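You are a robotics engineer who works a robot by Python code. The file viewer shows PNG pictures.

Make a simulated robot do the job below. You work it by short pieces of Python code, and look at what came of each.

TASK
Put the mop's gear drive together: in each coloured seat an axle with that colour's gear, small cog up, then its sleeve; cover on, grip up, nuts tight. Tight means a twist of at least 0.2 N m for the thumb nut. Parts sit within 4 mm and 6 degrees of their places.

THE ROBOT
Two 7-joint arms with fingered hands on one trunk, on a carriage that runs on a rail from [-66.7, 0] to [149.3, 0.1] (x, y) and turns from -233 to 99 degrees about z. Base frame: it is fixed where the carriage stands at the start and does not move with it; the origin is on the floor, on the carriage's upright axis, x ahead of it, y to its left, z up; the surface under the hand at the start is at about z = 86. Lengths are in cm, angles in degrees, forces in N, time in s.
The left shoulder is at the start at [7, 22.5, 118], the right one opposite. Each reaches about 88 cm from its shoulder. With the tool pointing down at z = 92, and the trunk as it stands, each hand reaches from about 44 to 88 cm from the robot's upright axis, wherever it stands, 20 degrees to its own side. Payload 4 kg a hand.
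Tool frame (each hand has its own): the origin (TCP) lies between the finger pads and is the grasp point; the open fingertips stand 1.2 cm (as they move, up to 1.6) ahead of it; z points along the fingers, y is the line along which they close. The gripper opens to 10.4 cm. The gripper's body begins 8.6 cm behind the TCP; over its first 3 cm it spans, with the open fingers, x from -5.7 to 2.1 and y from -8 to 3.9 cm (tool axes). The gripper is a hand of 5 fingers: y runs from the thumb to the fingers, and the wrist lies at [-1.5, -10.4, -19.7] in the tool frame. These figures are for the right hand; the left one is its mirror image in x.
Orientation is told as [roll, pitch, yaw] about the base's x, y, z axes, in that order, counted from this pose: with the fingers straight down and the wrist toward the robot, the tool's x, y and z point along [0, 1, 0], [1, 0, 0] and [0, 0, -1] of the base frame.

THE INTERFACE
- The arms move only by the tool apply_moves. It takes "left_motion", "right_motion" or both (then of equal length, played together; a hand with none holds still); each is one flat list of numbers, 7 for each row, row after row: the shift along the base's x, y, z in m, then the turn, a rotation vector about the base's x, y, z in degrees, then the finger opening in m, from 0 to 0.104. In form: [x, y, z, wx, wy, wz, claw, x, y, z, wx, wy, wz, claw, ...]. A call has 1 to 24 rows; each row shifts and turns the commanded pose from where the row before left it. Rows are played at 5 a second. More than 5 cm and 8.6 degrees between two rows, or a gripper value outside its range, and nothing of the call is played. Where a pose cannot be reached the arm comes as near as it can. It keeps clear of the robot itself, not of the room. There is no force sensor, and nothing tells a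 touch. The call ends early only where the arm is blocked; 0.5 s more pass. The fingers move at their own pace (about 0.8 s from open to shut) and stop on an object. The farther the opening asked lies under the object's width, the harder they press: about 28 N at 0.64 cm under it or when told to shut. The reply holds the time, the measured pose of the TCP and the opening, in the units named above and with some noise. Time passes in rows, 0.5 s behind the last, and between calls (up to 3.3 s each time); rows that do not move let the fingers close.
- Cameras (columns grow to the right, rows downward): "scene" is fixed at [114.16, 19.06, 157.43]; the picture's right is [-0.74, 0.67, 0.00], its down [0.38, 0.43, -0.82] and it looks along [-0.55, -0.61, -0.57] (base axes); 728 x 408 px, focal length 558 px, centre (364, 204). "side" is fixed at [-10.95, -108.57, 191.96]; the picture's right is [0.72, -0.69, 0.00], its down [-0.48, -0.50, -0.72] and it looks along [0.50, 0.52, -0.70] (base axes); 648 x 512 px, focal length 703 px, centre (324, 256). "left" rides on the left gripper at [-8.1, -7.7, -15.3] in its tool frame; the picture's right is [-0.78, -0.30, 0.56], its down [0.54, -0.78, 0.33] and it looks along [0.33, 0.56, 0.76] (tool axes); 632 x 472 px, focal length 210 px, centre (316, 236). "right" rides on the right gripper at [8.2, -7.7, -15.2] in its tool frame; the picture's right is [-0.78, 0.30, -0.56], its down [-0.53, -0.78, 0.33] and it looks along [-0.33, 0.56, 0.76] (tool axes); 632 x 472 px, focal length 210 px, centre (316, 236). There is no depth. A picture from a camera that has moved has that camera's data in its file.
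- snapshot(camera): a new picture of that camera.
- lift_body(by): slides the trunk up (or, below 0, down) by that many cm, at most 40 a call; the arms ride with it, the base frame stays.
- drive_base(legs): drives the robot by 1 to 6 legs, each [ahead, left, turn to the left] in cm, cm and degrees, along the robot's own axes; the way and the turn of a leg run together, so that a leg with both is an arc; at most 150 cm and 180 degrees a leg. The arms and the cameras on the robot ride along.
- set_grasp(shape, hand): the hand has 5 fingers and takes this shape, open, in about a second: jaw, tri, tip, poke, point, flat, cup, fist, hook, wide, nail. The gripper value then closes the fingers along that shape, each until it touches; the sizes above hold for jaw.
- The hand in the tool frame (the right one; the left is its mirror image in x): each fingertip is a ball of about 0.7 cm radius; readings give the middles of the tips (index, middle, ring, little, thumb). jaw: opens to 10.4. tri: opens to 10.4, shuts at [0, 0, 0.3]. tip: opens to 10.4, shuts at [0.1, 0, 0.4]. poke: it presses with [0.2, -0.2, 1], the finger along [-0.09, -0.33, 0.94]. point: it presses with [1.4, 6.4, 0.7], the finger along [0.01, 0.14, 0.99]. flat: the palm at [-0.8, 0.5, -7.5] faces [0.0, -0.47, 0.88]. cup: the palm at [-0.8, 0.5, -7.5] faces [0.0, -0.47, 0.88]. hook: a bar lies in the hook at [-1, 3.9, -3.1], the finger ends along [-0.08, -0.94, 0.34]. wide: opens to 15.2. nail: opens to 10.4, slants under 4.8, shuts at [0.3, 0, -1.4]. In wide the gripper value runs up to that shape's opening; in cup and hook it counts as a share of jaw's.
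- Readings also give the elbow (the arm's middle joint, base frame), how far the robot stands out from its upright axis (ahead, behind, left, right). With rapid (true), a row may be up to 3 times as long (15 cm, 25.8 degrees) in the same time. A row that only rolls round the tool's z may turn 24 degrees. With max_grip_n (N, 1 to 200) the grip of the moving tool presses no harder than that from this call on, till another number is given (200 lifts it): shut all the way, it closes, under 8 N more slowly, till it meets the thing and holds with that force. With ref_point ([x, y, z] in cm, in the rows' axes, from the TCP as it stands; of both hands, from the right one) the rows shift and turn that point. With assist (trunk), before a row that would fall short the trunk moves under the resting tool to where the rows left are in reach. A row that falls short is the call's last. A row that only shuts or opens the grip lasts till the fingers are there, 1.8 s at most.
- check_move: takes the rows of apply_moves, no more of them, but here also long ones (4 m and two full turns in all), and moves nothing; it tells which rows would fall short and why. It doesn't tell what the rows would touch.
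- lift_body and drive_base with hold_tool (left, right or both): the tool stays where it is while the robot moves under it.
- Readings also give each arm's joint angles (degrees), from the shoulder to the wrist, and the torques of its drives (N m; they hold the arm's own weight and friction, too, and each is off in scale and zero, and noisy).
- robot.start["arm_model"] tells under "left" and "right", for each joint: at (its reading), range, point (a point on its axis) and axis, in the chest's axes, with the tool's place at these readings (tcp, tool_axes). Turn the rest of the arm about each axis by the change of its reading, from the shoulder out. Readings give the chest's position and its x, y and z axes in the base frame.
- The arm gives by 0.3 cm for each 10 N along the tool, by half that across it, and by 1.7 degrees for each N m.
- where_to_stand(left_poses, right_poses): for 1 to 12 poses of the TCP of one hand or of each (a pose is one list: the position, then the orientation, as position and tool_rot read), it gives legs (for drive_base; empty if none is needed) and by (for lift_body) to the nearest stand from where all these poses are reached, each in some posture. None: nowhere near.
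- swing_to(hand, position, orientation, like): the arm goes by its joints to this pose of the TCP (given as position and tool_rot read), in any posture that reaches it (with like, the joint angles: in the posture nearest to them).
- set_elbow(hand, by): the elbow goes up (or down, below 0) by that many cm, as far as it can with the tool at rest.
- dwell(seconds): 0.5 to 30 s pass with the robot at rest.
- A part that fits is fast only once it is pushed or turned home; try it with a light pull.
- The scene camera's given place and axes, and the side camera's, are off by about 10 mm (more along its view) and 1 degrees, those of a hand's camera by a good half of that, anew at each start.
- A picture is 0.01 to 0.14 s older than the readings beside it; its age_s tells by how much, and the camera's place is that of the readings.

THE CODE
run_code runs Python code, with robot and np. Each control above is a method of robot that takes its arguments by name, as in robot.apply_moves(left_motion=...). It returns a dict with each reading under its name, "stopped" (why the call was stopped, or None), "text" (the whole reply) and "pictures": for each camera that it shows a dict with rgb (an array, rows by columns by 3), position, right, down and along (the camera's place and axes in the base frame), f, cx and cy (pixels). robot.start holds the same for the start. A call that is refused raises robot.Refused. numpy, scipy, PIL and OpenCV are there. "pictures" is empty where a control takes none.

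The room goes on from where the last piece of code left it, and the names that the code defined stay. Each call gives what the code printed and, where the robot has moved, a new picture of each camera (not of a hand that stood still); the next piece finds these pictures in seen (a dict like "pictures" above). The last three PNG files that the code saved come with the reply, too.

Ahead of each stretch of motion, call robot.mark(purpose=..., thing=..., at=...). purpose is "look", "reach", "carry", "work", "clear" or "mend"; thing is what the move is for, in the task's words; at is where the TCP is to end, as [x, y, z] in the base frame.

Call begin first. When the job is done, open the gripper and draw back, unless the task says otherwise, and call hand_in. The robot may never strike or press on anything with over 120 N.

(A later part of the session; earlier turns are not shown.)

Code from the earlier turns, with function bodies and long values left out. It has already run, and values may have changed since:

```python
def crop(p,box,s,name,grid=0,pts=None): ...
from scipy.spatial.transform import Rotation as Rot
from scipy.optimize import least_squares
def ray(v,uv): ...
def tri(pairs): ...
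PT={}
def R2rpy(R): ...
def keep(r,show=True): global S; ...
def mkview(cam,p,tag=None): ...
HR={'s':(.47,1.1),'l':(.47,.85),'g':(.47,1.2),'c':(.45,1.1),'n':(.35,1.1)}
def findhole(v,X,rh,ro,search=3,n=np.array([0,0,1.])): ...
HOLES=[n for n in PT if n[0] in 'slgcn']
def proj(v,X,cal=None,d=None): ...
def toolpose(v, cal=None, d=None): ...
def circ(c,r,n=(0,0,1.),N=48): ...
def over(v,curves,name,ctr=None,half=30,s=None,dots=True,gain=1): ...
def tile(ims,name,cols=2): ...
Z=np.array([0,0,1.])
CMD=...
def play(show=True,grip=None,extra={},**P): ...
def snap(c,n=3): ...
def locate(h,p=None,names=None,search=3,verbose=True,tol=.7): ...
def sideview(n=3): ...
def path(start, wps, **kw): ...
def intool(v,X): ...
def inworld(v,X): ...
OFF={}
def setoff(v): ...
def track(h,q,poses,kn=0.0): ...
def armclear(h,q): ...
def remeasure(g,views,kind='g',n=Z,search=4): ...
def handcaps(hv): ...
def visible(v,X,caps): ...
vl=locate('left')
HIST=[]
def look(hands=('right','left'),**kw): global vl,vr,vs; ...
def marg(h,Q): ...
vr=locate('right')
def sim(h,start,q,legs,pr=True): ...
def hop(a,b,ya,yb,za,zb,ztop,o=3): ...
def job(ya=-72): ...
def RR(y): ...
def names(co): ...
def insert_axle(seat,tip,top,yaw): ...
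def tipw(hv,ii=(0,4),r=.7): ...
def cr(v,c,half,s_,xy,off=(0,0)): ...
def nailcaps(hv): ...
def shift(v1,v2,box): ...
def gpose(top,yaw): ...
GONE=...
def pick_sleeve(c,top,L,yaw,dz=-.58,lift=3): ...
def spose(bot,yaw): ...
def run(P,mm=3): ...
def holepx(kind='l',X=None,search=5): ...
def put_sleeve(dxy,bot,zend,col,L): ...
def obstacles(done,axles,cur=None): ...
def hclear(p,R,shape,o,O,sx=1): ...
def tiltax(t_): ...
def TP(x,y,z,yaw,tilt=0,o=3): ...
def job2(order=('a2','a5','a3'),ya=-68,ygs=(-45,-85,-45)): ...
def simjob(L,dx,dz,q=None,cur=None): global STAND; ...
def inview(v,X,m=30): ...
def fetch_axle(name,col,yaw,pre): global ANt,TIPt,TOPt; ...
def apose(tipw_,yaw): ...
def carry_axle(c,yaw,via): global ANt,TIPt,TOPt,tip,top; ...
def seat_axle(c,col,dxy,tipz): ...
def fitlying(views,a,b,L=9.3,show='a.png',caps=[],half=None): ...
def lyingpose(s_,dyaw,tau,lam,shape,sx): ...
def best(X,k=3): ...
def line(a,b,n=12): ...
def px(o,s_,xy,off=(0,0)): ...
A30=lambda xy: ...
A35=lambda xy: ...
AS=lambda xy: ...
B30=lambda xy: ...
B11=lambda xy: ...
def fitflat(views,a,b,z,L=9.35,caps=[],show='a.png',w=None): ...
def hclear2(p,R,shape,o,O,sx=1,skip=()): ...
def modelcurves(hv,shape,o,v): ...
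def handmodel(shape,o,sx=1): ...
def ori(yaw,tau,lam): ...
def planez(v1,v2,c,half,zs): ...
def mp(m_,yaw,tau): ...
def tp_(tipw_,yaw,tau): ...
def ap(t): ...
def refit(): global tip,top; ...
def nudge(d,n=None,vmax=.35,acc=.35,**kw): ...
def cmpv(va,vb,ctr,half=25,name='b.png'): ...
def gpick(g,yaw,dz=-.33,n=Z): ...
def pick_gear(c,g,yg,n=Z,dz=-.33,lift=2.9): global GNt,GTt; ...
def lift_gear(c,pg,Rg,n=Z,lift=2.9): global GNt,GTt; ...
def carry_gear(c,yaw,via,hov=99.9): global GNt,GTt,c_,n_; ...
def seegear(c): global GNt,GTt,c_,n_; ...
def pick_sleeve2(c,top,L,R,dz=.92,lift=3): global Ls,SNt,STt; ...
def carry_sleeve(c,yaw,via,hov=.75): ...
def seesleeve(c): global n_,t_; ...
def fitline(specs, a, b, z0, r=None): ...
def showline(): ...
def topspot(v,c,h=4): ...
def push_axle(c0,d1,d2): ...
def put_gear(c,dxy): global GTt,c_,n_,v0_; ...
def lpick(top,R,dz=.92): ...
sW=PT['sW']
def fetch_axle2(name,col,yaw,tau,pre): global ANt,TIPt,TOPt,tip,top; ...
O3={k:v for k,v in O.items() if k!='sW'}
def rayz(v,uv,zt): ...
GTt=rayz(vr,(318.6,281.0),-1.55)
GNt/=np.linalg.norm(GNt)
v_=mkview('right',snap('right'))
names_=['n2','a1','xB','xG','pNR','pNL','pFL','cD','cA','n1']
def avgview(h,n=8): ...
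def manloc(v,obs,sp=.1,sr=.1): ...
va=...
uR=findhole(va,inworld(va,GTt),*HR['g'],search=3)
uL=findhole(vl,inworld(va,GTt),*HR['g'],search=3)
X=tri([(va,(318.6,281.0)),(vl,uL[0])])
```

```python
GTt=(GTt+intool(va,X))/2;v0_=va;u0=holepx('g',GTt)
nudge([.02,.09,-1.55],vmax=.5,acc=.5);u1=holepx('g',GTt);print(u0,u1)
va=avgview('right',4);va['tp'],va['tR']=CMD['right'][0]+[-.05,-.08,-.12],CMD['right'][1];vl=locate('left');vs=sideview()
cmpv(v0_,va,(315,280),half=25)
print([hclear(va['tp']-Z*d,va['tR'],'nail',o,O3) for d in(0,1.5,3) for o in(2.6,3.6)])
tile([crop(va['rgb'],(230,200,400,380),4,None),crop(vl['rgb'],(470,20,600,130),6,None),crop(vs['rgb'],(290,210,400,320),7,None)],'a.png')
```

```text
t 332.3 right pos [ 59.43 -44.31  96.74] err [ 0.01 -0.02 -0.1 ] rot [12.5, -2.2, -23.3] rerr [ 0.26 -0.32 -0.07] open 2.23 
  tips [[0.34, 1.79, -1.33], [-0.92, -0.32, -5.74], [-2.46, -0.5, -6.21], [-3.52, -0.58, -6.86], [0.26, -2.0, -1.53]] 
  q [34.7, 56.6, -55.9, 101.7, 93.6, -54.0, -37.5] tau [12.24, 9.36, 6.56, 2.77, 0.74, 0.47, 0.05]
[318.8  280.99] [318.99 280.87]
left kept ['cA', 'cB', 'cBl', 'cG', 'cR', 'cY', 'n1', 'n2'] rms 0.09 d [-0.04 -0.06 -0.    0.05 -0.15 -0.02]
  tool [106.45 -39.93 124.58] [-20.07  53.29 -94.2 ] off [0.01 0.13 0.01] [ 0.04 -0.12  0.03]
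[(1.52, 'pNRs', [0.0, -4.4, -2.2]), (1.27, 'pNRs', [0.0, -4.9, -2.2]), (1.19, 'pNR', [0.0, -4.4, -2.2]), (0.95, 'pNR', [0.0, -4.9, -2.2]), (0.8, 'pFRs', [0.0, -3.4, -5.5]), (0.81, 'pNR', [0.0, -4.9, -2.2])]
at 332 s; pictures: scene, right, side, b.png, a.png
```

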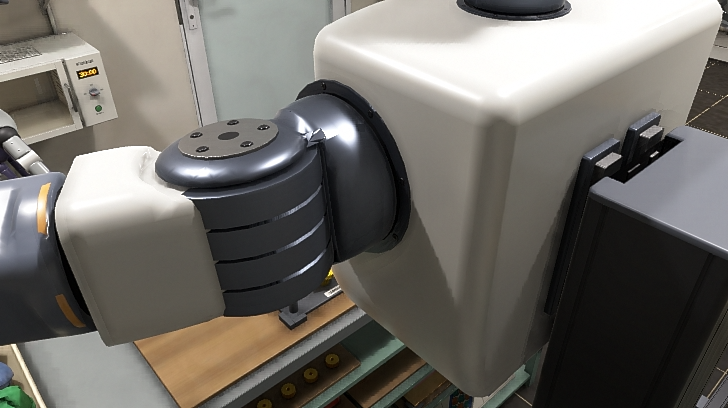

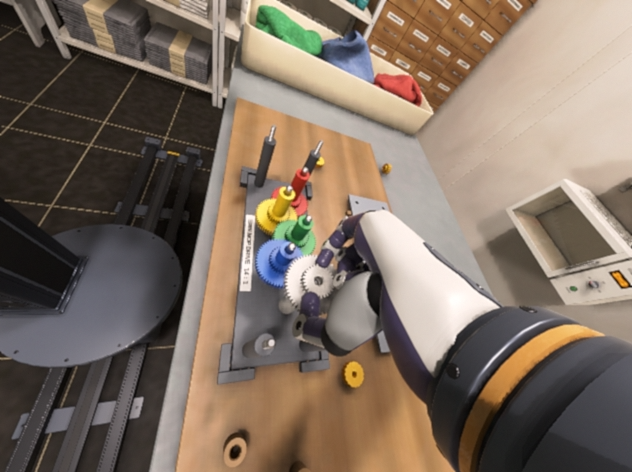

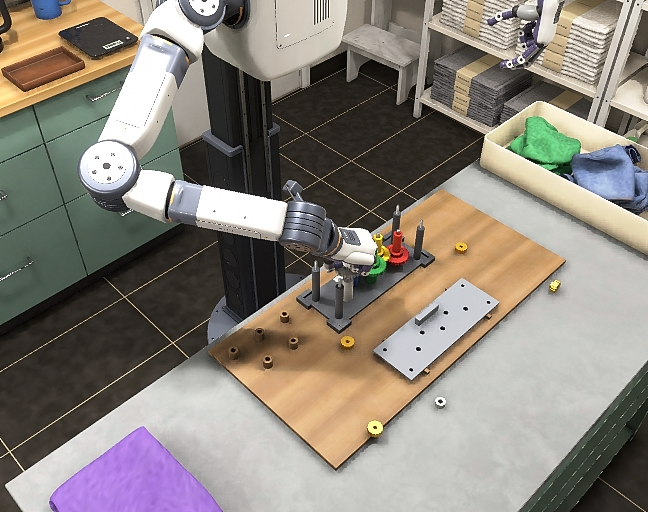

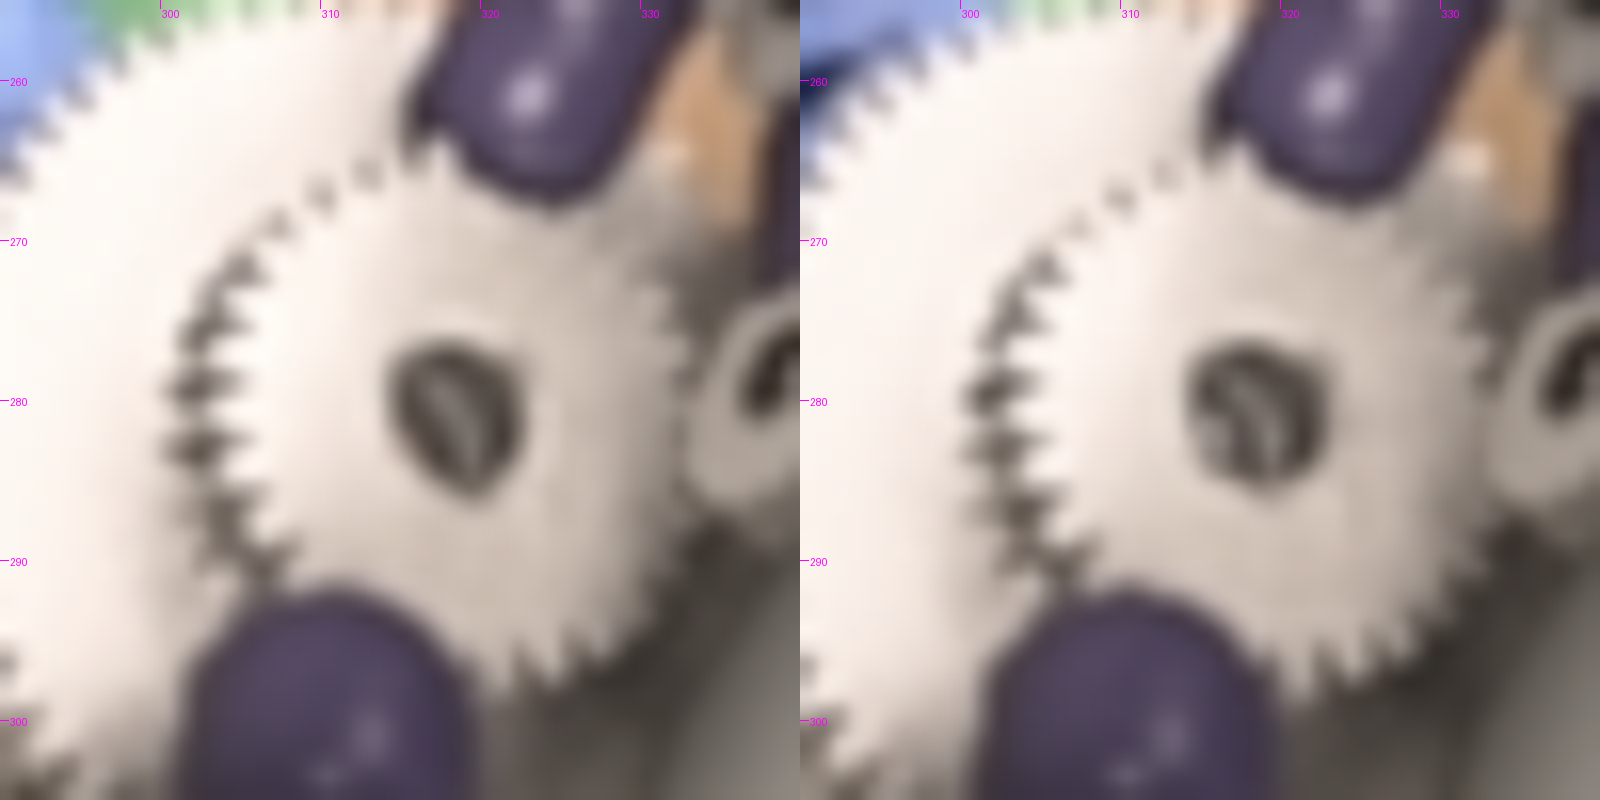

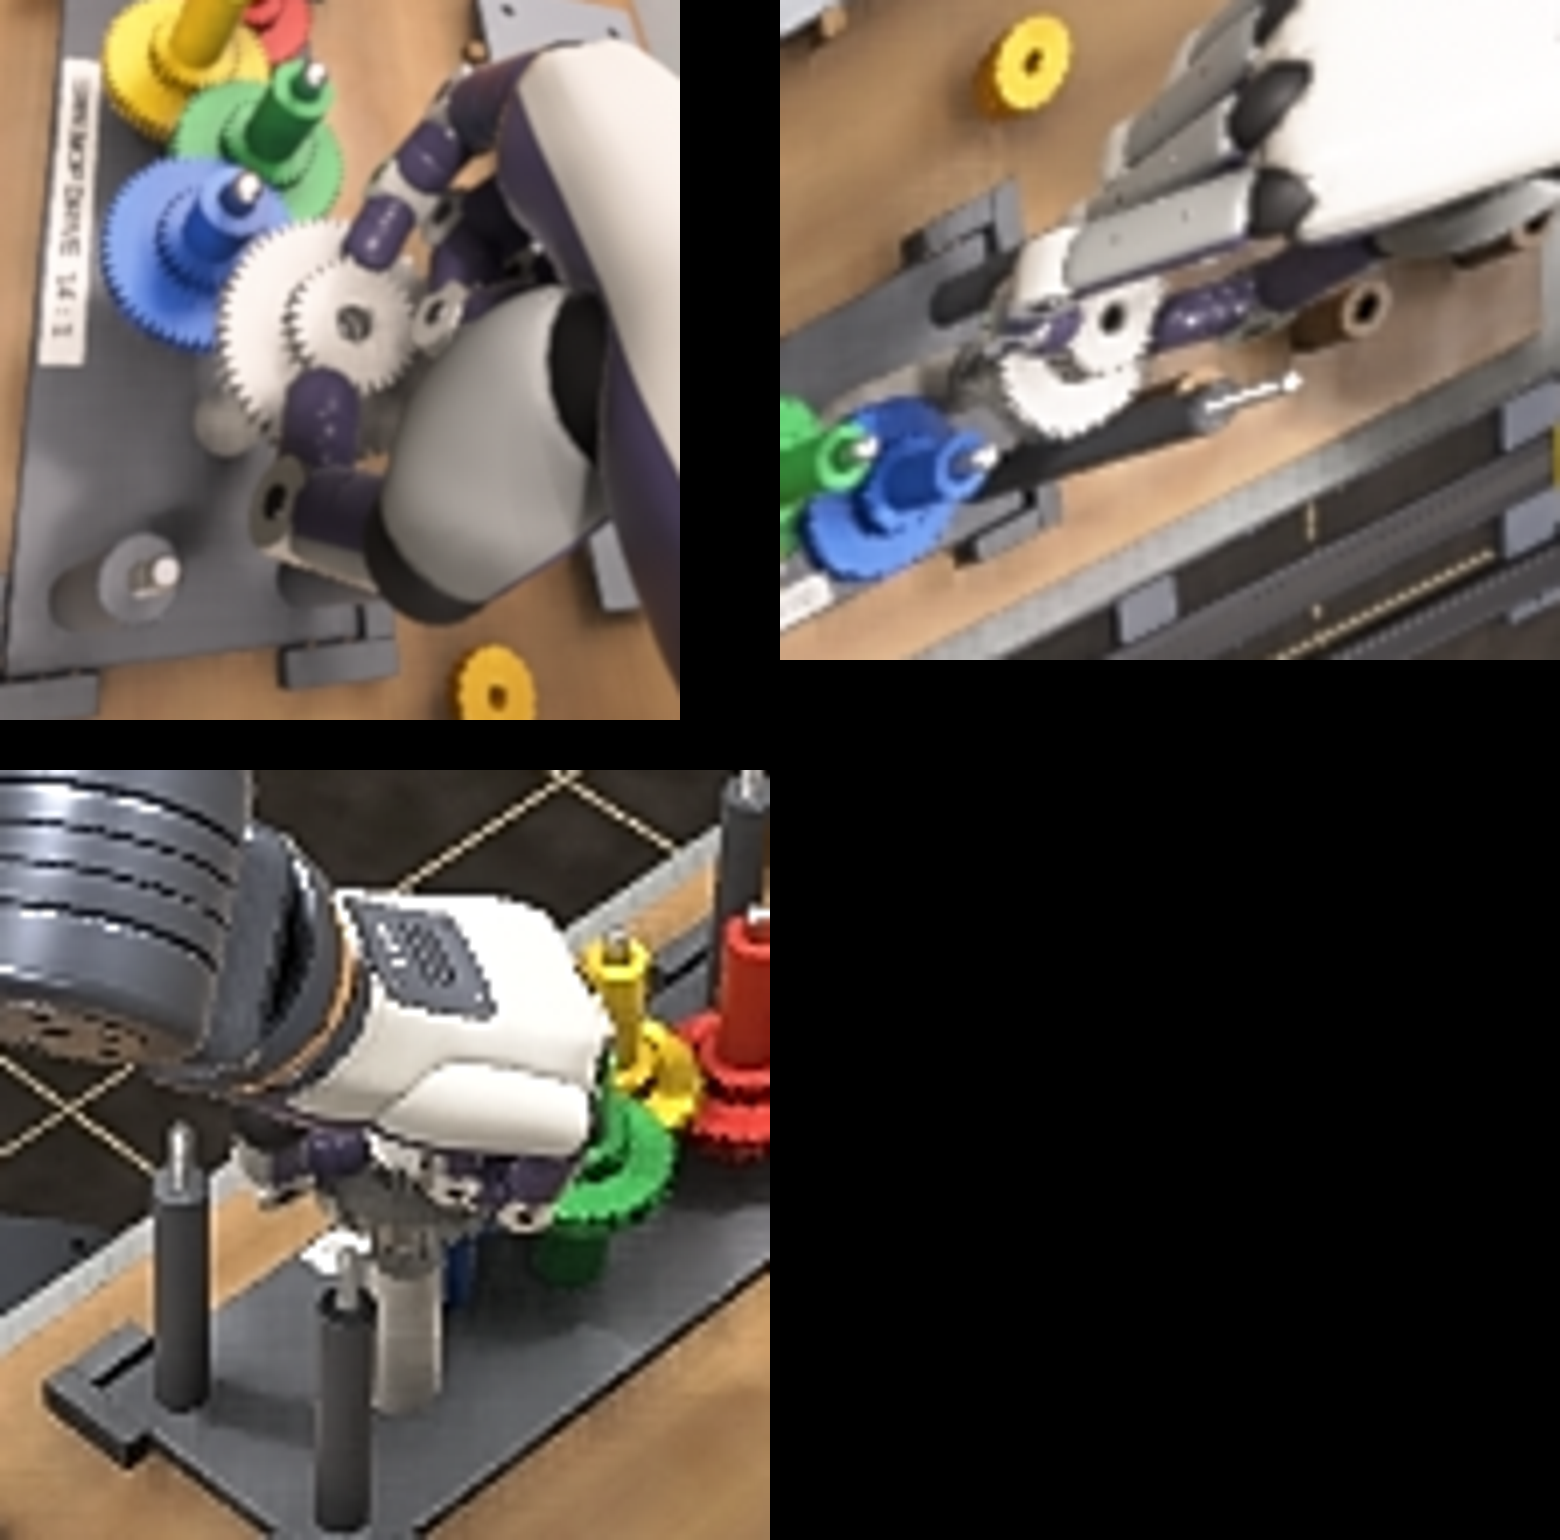

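```python
nudge([0,0,-3.0],vmax=.7,acc=.5)
va=avgview('right',4);va['tp'],va['tR']=CMD['right'][0]+[-.05,-.08,-.12],CMD['right'][1];vl=locate('left');vs=sideview()
cmpv(v0_,va,(315,280),half=25);g_=sW+Z*1.72
tile([crop(va['rgb'],(230,200,400,380),4,None),over(vl,[circ(g_,1.45,N=20),circ(g_-Z*.85,2.75,N=30)],None,ctr=g_,half=33),over(vs,[circ(g_,1.45,N=20),circ(g_-Z*.85,2.75,N=30),circ(g_-Z*1.65,2.75,N=30)],None,ctr=g_,half=40)],'a.png')
```

```text
t 333.7 right pos [ 59.43 -44.34  93.94] err [ 0.01 -0.05  0.1 ] rot [12.5, -2.2, -23.3] rerr [ 0.26 -0.32 -0.07] open 2.24 
  tips [[0.34, 1.79, -1.33], [-0.92, -0.32, -5.74], [-2.46, -0.5, -6.21], [-3.52, -0.58, -6.86], [0.26, -2.0, -1.53]] 
  q [32.7, 54.6, -56.5, 98.0, 93.3, -52.3, -40.9] tau [11.77, 8.98, 5.67, 2.77, 0.54, 0.38, 0.07]
left kept ['cA', 'cB', 'cBl', 'cG', 'cR', 'cY', 'n1', 'n2'] rms 0.07 d [-0.06 -0.06  0.    0.04 -0.12 -0.03]
  tool [106.46 -39.92 124.59] [-20.1  53.3 -94.2] off [0.01 0.15 0.02] [ 0.05 -0.1   0.06]
at 334 s; pictures: scene, right, side, b.png, a.png
```

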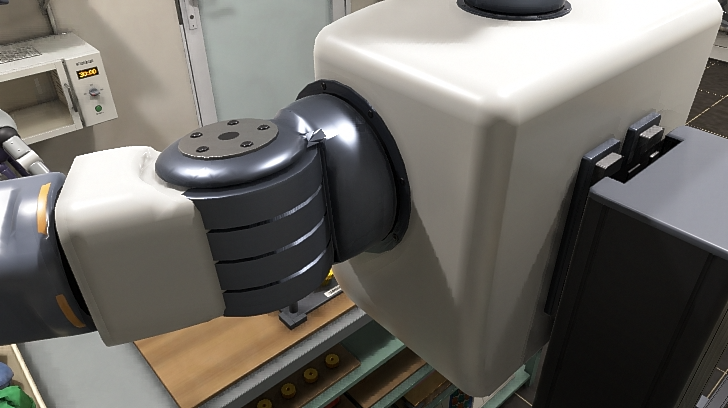

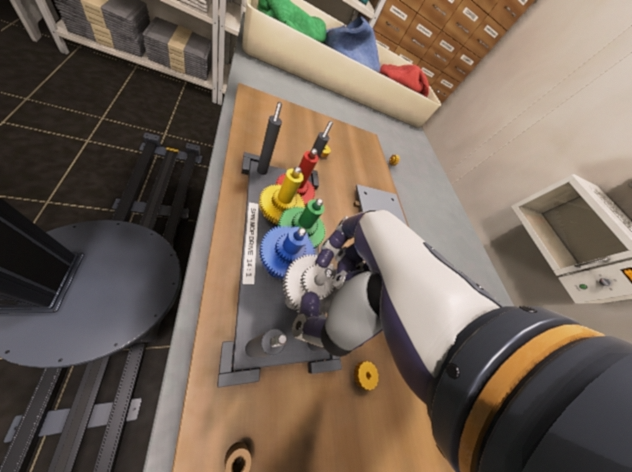

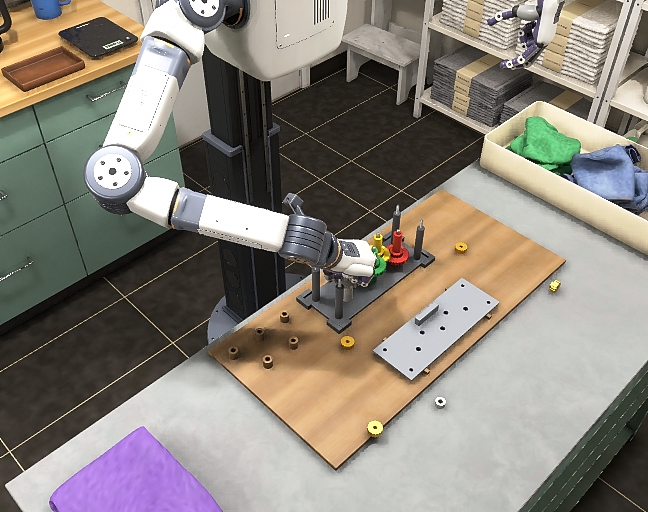

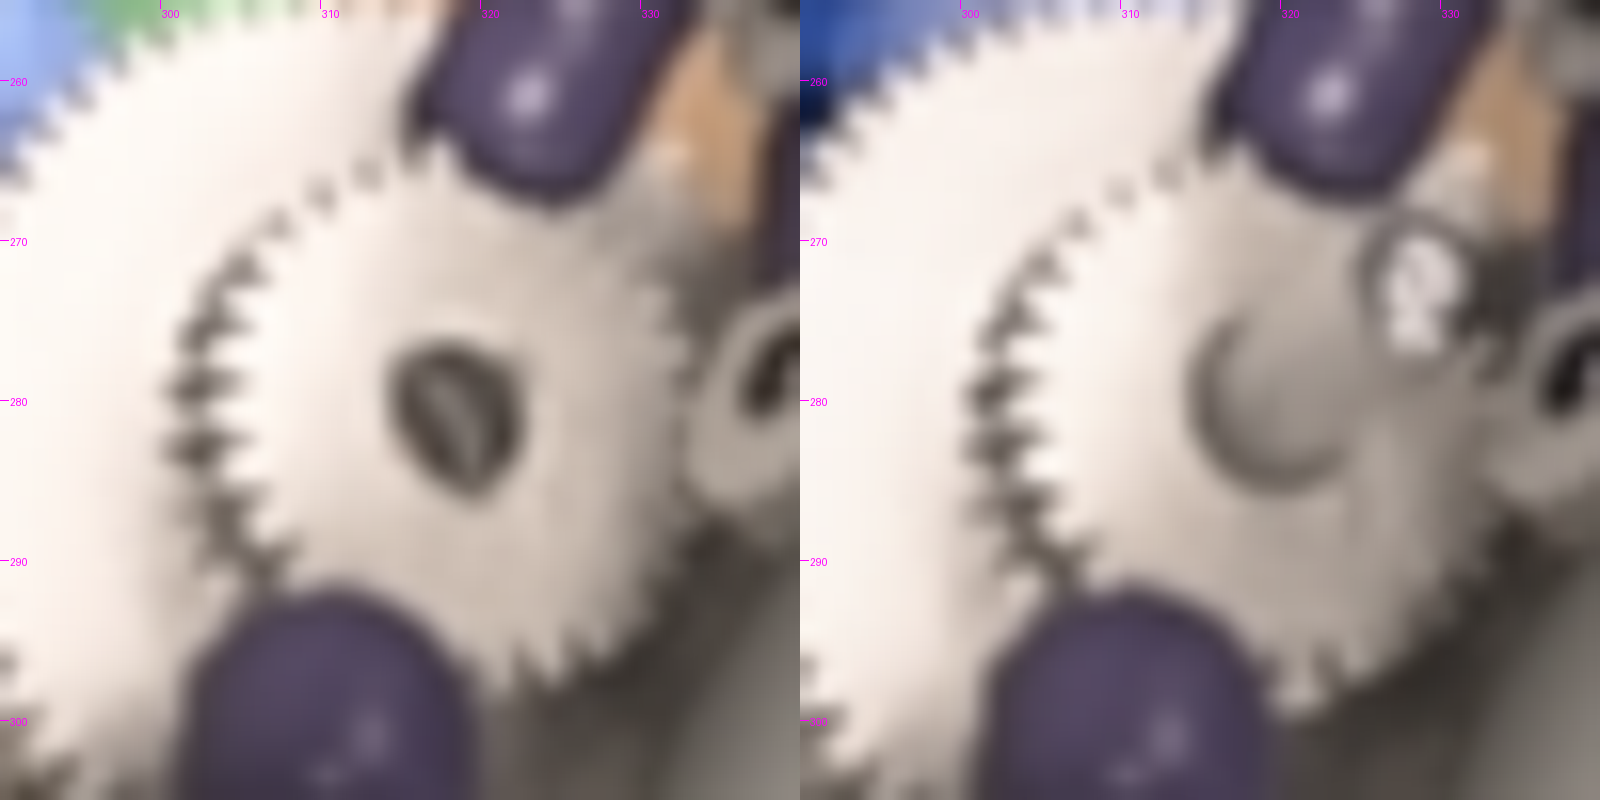

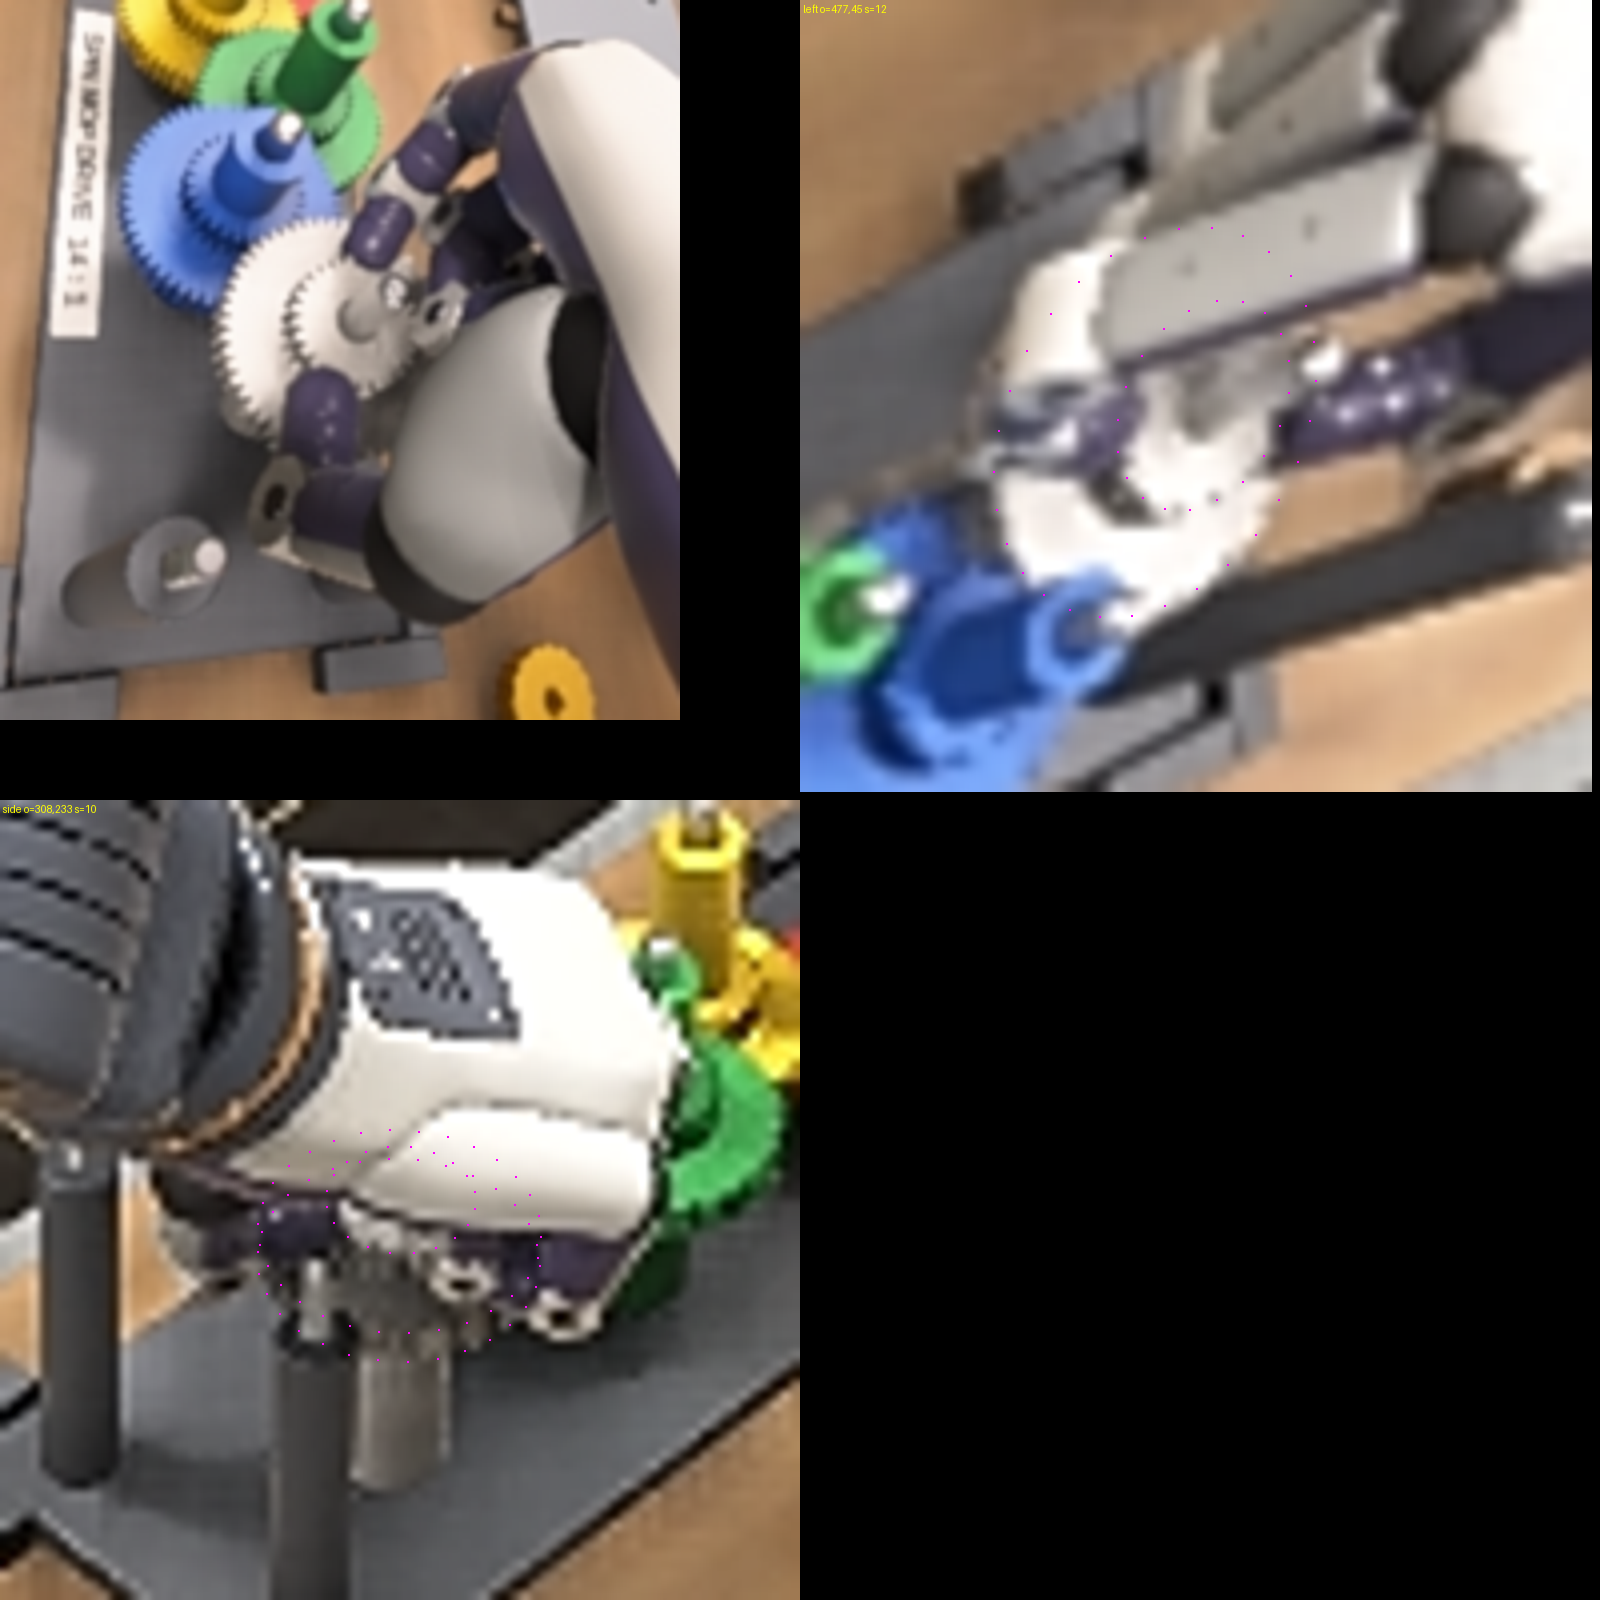

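```python
pc,Rc=CMD['right'][:2];lW=PT['lW'];O=obstacles('RYGB',[],'W');OFF['right']=(np.array([-.14,0,-.13]),np.eye(3))
for ys,tau,lam in((-88,0,0),(-88,-6,0),(-80,-6,0),(-95,-6,0),(-88,-6,-4)):
    Rs=ori(ys,tau,lam);pg,Rg=lpick(lW,Rs,.25)
    P=path(CMD['right'],[(np.array([pc[0],pc[1],100.2]),Rc,None),(np.array([57,-57,100]),ori((ys-23)/2,4,0),None),(pg+[0,1.5,8],Rg,None),(pg+Z*4,Rg,None),(pg,Rg,None)],vmax=4,acc=1.2,rnd=2.5)
    Rb=ori(-85,tau,lam);pb,_=lpick(np.array([59.1,-44.4,96.25]),Rb,.25)
    P2=path(list(P[-1]),[(pg+Z*5,Rg,None),(np.array([58,-54,100.5]),Rb,None),(pb+Z*4.3,Rb,None),(pb,Rb,None)])
    Q=track('right',S['right_joint angles'],P+P2)
    print(ys,tau,lam,Q[len(P)-1].round(),Q[-1].round(),'marg %.1f %.1f'%(marg('right',Q[:len(P)]),marg('right',Q[len(P):])),'arm %.1f'%min(armclear('right',q)[0] for q in Q),min(hclear(p,R,'nail',3.4,O3) for p,R,o in P)[:2],hclear2(pg,Rg,'tip',3.0,O,skip=(0,1,18,19)),hclear(pb,Rb,'tip',3.0,O3)[:2])
tile([over(v,[circ(lW,.88,N=16),circ(lW-Z*1.03,.88,N=16)],None,ctr=lW,half=14,gain=1) for v in(vs,HIST[-12]['vr'])],'a.png')
```

```text
-88 0 0 [ 50.  21. -57.  42.  40. -38.  22.] [ 25.  54. -58. 125.  16. -69.  62.] marg 39.7 15.9 arm 5.5 (0.79, 'pNR') (0.45, 'board', [-0.0, -2.7, -0.4]) (1.23, 'pFRs')
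-88 -6 0 [ 51.  20. -59.  43.  31. -41.  27.] [ 28.  51. -61. 125.  13. -77.  61.] marg 39.8 15.8 arm 5.5 (0.79, 'pNR') (0.45, 'board', [-0.0, -2.7, -0.4]) (1.76, 'pFRs')
-80 -6 0 [ 51.  21. -59.  43.  40. -37.  14.] [ 28.  51. -61. 125.  13. -77.  61.] marg 39.9 15.8 arm 5.5 (0.79, 'pNR') (0.47, 'board', [-0.0, -2.9, -0.8]) (1.76, 'pFRs')
-95 -6 0 [ 51.  19. -58.  43.  25. -44.  37.] [ 28.  51. -61. 125.  13. -77.  61.] marg 39.4 15.8 arm 5.5 (0.79, 'pNR') (0.46, 'board', [-0.0, -2.7, -0.4]) (1.76, 'pFRs')
-88 -6 -4 [ 48.  22. -57.  48.  25. -39.  32.] [ 23.  51. -59. 126.   6. -75.  62.] marg 39.8 14.4 arm 5.5 (0.79, 'pNR') (0.27, 'board', [-0.0, -2.9, -0.8]) (1.86, 'pFRs')
at 334 s; pictures: a.png
```

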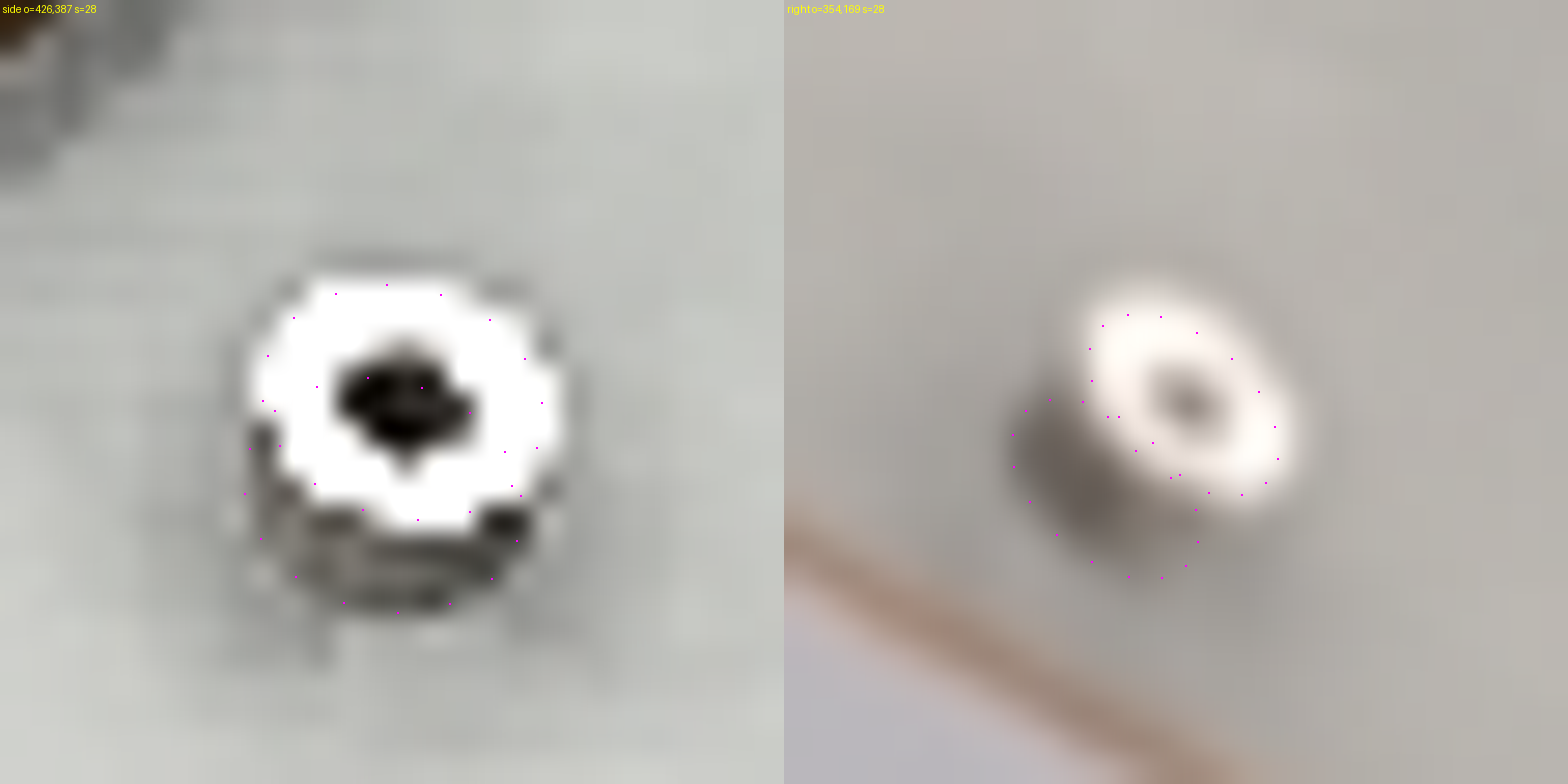

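```python
ys=-85;Rs=ori(ys,-4,-1);pg,Rg=lpick(lW,Rs,.27)
robot.mark(purpose='clear',thing='white gear',at=[pc[0],pc[1],100])
play(right=[(pc,Rc,3.4)],show=False)
robot.mark(purpose='reach',thing='white sleeve',at=list(pg))
P=path(CMD['right'],[(np.array([pc[0],pc[1],100.4]),Rc,None),(np.array([57,-57,100.2]),ori((ys-23)/2,4,0),None),(pg+[0,1.5,8],Rg,None),(pg+Z*3.8,Rg,None)],vmax=4,acc=1.2,rnd=2)
P[:3]=[(p,Rc,o) for p,R,o in P[:3]];print([hclear(p,R,'nail',3.4,O3)[0] for p,R,o in P])
if run(P):
    r=keep(robot.set_grasp(shape='tip',hand='right'),False);CMD['right'][2]=10.4;look()
    V=[v for v in(vr,vs) if inview(v,lW) and visible(v,lW[None],handcaps(vr))[0]];X=remeasure(lW,V,'l');print(X-lW,[v['cam'] for v in V])
    g_=sW+Z*1.72;tile([over(v,[circ(g_,1.45,N=20),circ(g_-Z*.85,2.75,N=30),circ(g_-Z*1.65,2.75,N=30),circ(PT['xW'],.3,N=8)],None,ctr=g_,half=26) for v in(vl,vs)],'b.png')
    tile([over(v,[circ(X,.88,N=16),circ(X-Z*1.03,.88,N=16)],None,ctr=X,half=h_) for v,h_ in((vr,40),(vs,33))],'a.png')
```

```text
[0.78, 1.23, 2.75, 3.01, 2.79, 3.43, 4.9, 6.79, 9.03, 11.6, 14.24, 16.09, 15.94, 15.37, 15.15]
15 [ 51.  25. -58.  52.  36. -44.  24.] marg 39.4 j2 58 clear 5.5 every row is in reach
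t 338.3 right pos [ 53.85 -72.61  90.89] err [-0.14  0.08 -0.09] rot [-3.9, -1.0, -85.0] rerr [ 0.01 -0.1   0.  ] open 3.41 
  tips [[0.23, 2.36, -1.38], [-0.88, -0.51, -4.69], [-2.47, -0.73, -5.53], [-3.64, -0.8, -6.19], [0.06, -2.5, -1.45]] 
  q [50.6, 24.6, -55.9, 52.1, 35.4, -44.3, 23.0] tau [20.32, 3.08, 3.98, 3.92, -0.03, 0.58, 0.11]
right kept ['cBl', 'cC', 'cG', 'cW', 'lW', 'n3'] rms 0.13 d [-0.02 -0.15 -0.15  0.07 -0.06 -0.05]
  tool [ 53.8  -72.69  90.87] [ -3.97  -0.94 -85.06] off [-0.19  0.01 -0.11] [ 0.06 -0.03 -0.06]
left kept ['cA', 'cB', 'cBl', 'cG', 'cR', 'cY', 'n1', 'n2'] rms 0.07 d [-0.06 -0.07  0.    0.04 -0.12 -0.03]
  tool [106.46 -39.92 124.58] [-20.11  53.31 -94.21] off [0.02 0.14 0.  ] [ 0.05 -0.1   0.06]
[0.01 0.   0.  ] ['right']
at 339 s; pictures: scene, right, side, b.png, a.png
```

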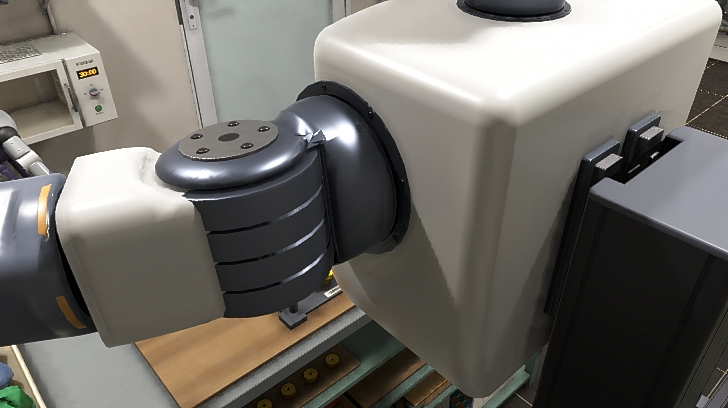

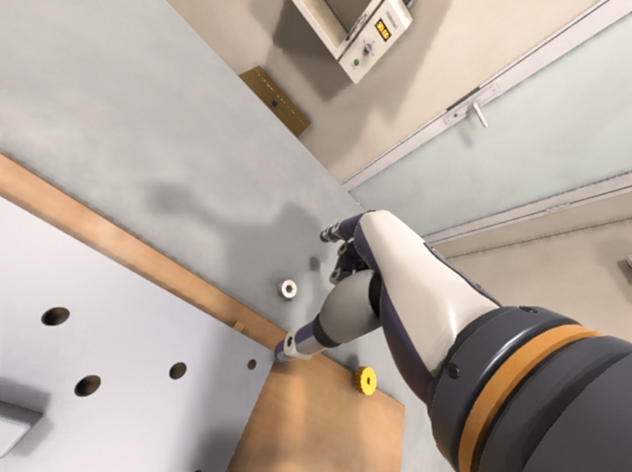

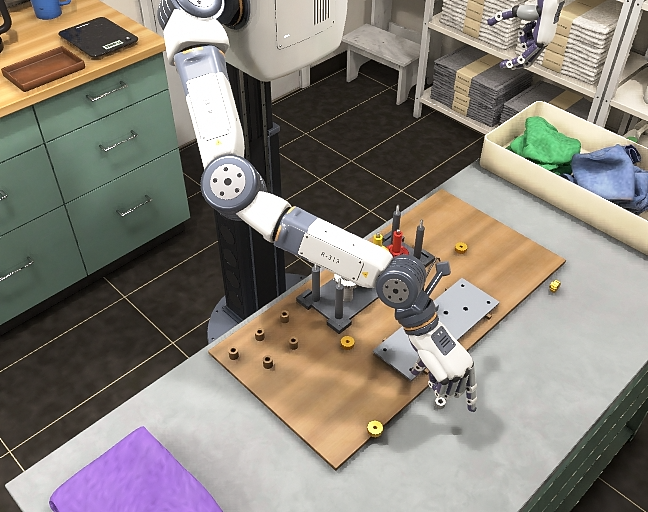

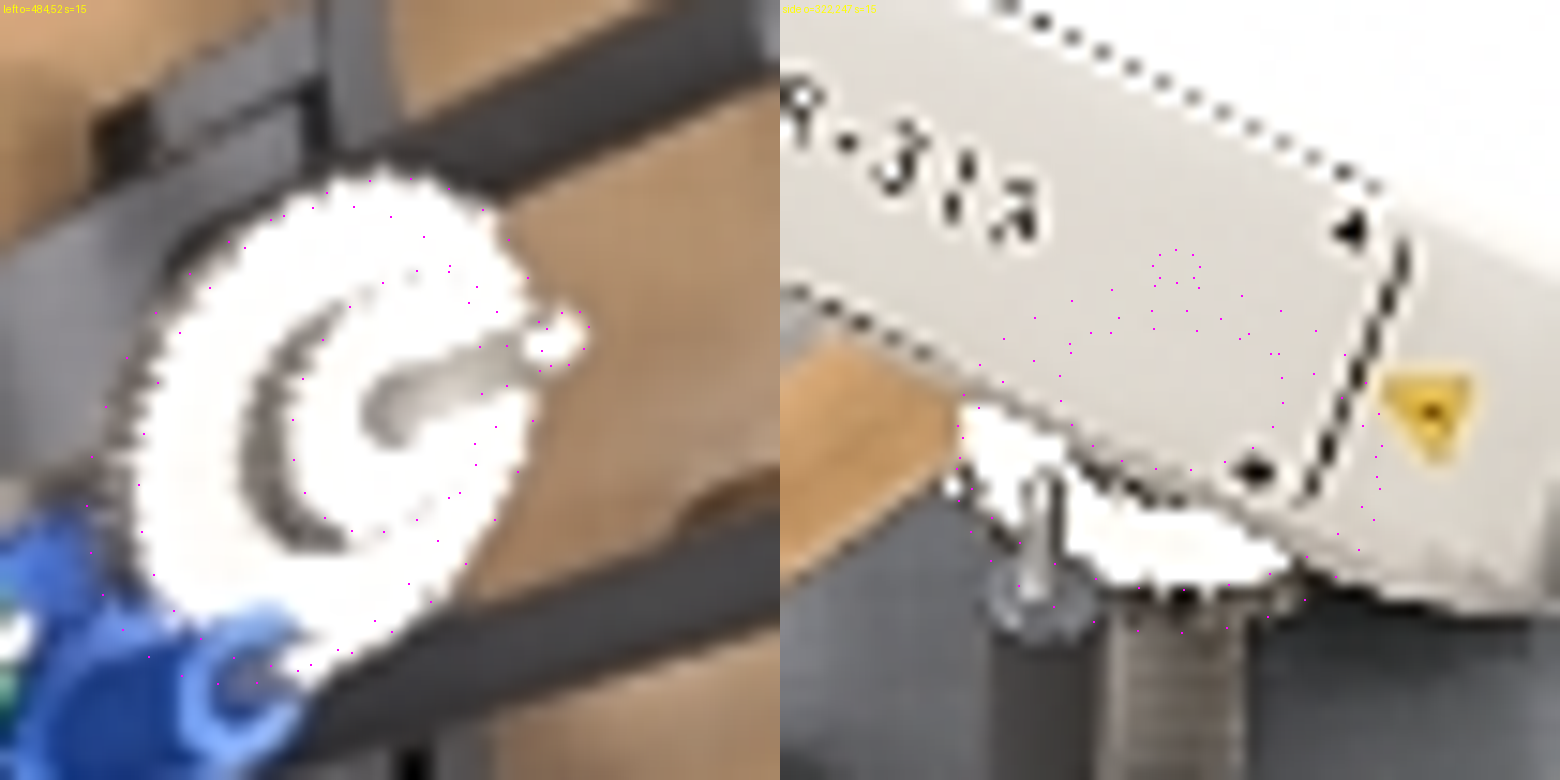

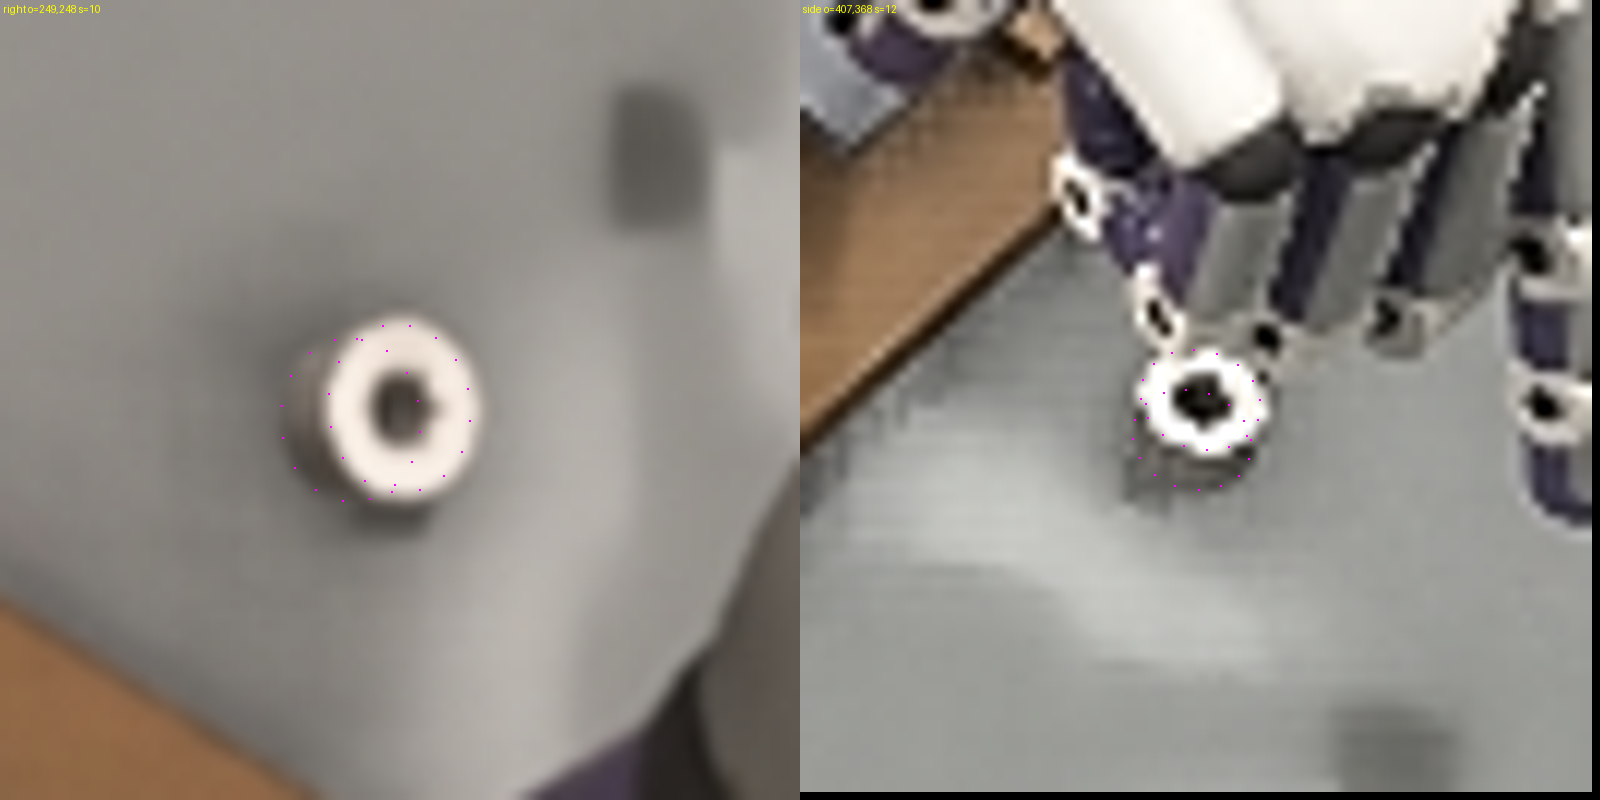

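```python
setoff(vr);OFF['right']=(np.array([-.17,0,-.11]),np.eye(3));pg,Rg=lpick(X,Rs,.33)
play(right=path(CMD['right'],[(pg,Rg,2.9)],vmax=.75,acc=.4));GONE.add('lW');look()
T_=np.array(S['right_fingertips']);print(inworld(vr,T_[[0,4]]),inworld(vr,T_[[0,4]]).mean(0)-X,intool(vr,X))
tile([over(v,[circ(X,.88,N=16),inworld(vr,T_[[0,4]])],None,ctr=X,half=h_) for v,h_ in((vr,40),(vs,33))],'a.png')
```

```text
t 341.2 right pos [ 54.11 -72.75  87.31] err [ 0.09 -0.06  0.21] rot [-3.8, -1.0, -85.0] rerr [ 0.02 -0.2   0.  ] open 2.64 
  tips [[0.03, 2.21, 0.31], [-0.88, -0.51, -4.69], [-2.47, -0.73, -5.53], [-3.58, -0.79, -6.26], [0.07, -2.19, 0.35]] 
  q [49.8, 20.6, -55.9, 43.2, 35.6, -38.2, 20.3] tau [18.21, 2.54, 2.1, 2.82, 0.18, 0.16, 0.09]
right kept ['cBl', 'cC', 'cG', 'cW', 'n3'] rms 0.19 d [-0.03  0.1   0.01 -0.13  0.02  0.06]
  tool [ 53.95 -72.76  87.18] [ -3.93  -0.9  -85.03] off [-0.07 -0.07  0.08] [ 0.1  -0.06 -0.03]
left kept ['cA', 'cB', 'cBl', 'cG', 'cR', 'cY', 'n1', 'n2'] rms 0.05 d [-0.03 -0.09  0.02  0.03 -0.12 -0.03]
  tool [106.46 -39.87 124.56] [-20.14  53.28 -94.24] off [ 0.02  0.19 -0.01] [ 0.03 -0.07  0.05]
[[ 54.15 -74.97  86.9 ]
 [ 53.81 -70.58  86.79]] [ 0.13 -0.18 -0.13] [-0.07 -0.18  0.2 ]
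at 341 s; pictures: scene, right, side, a.png
```

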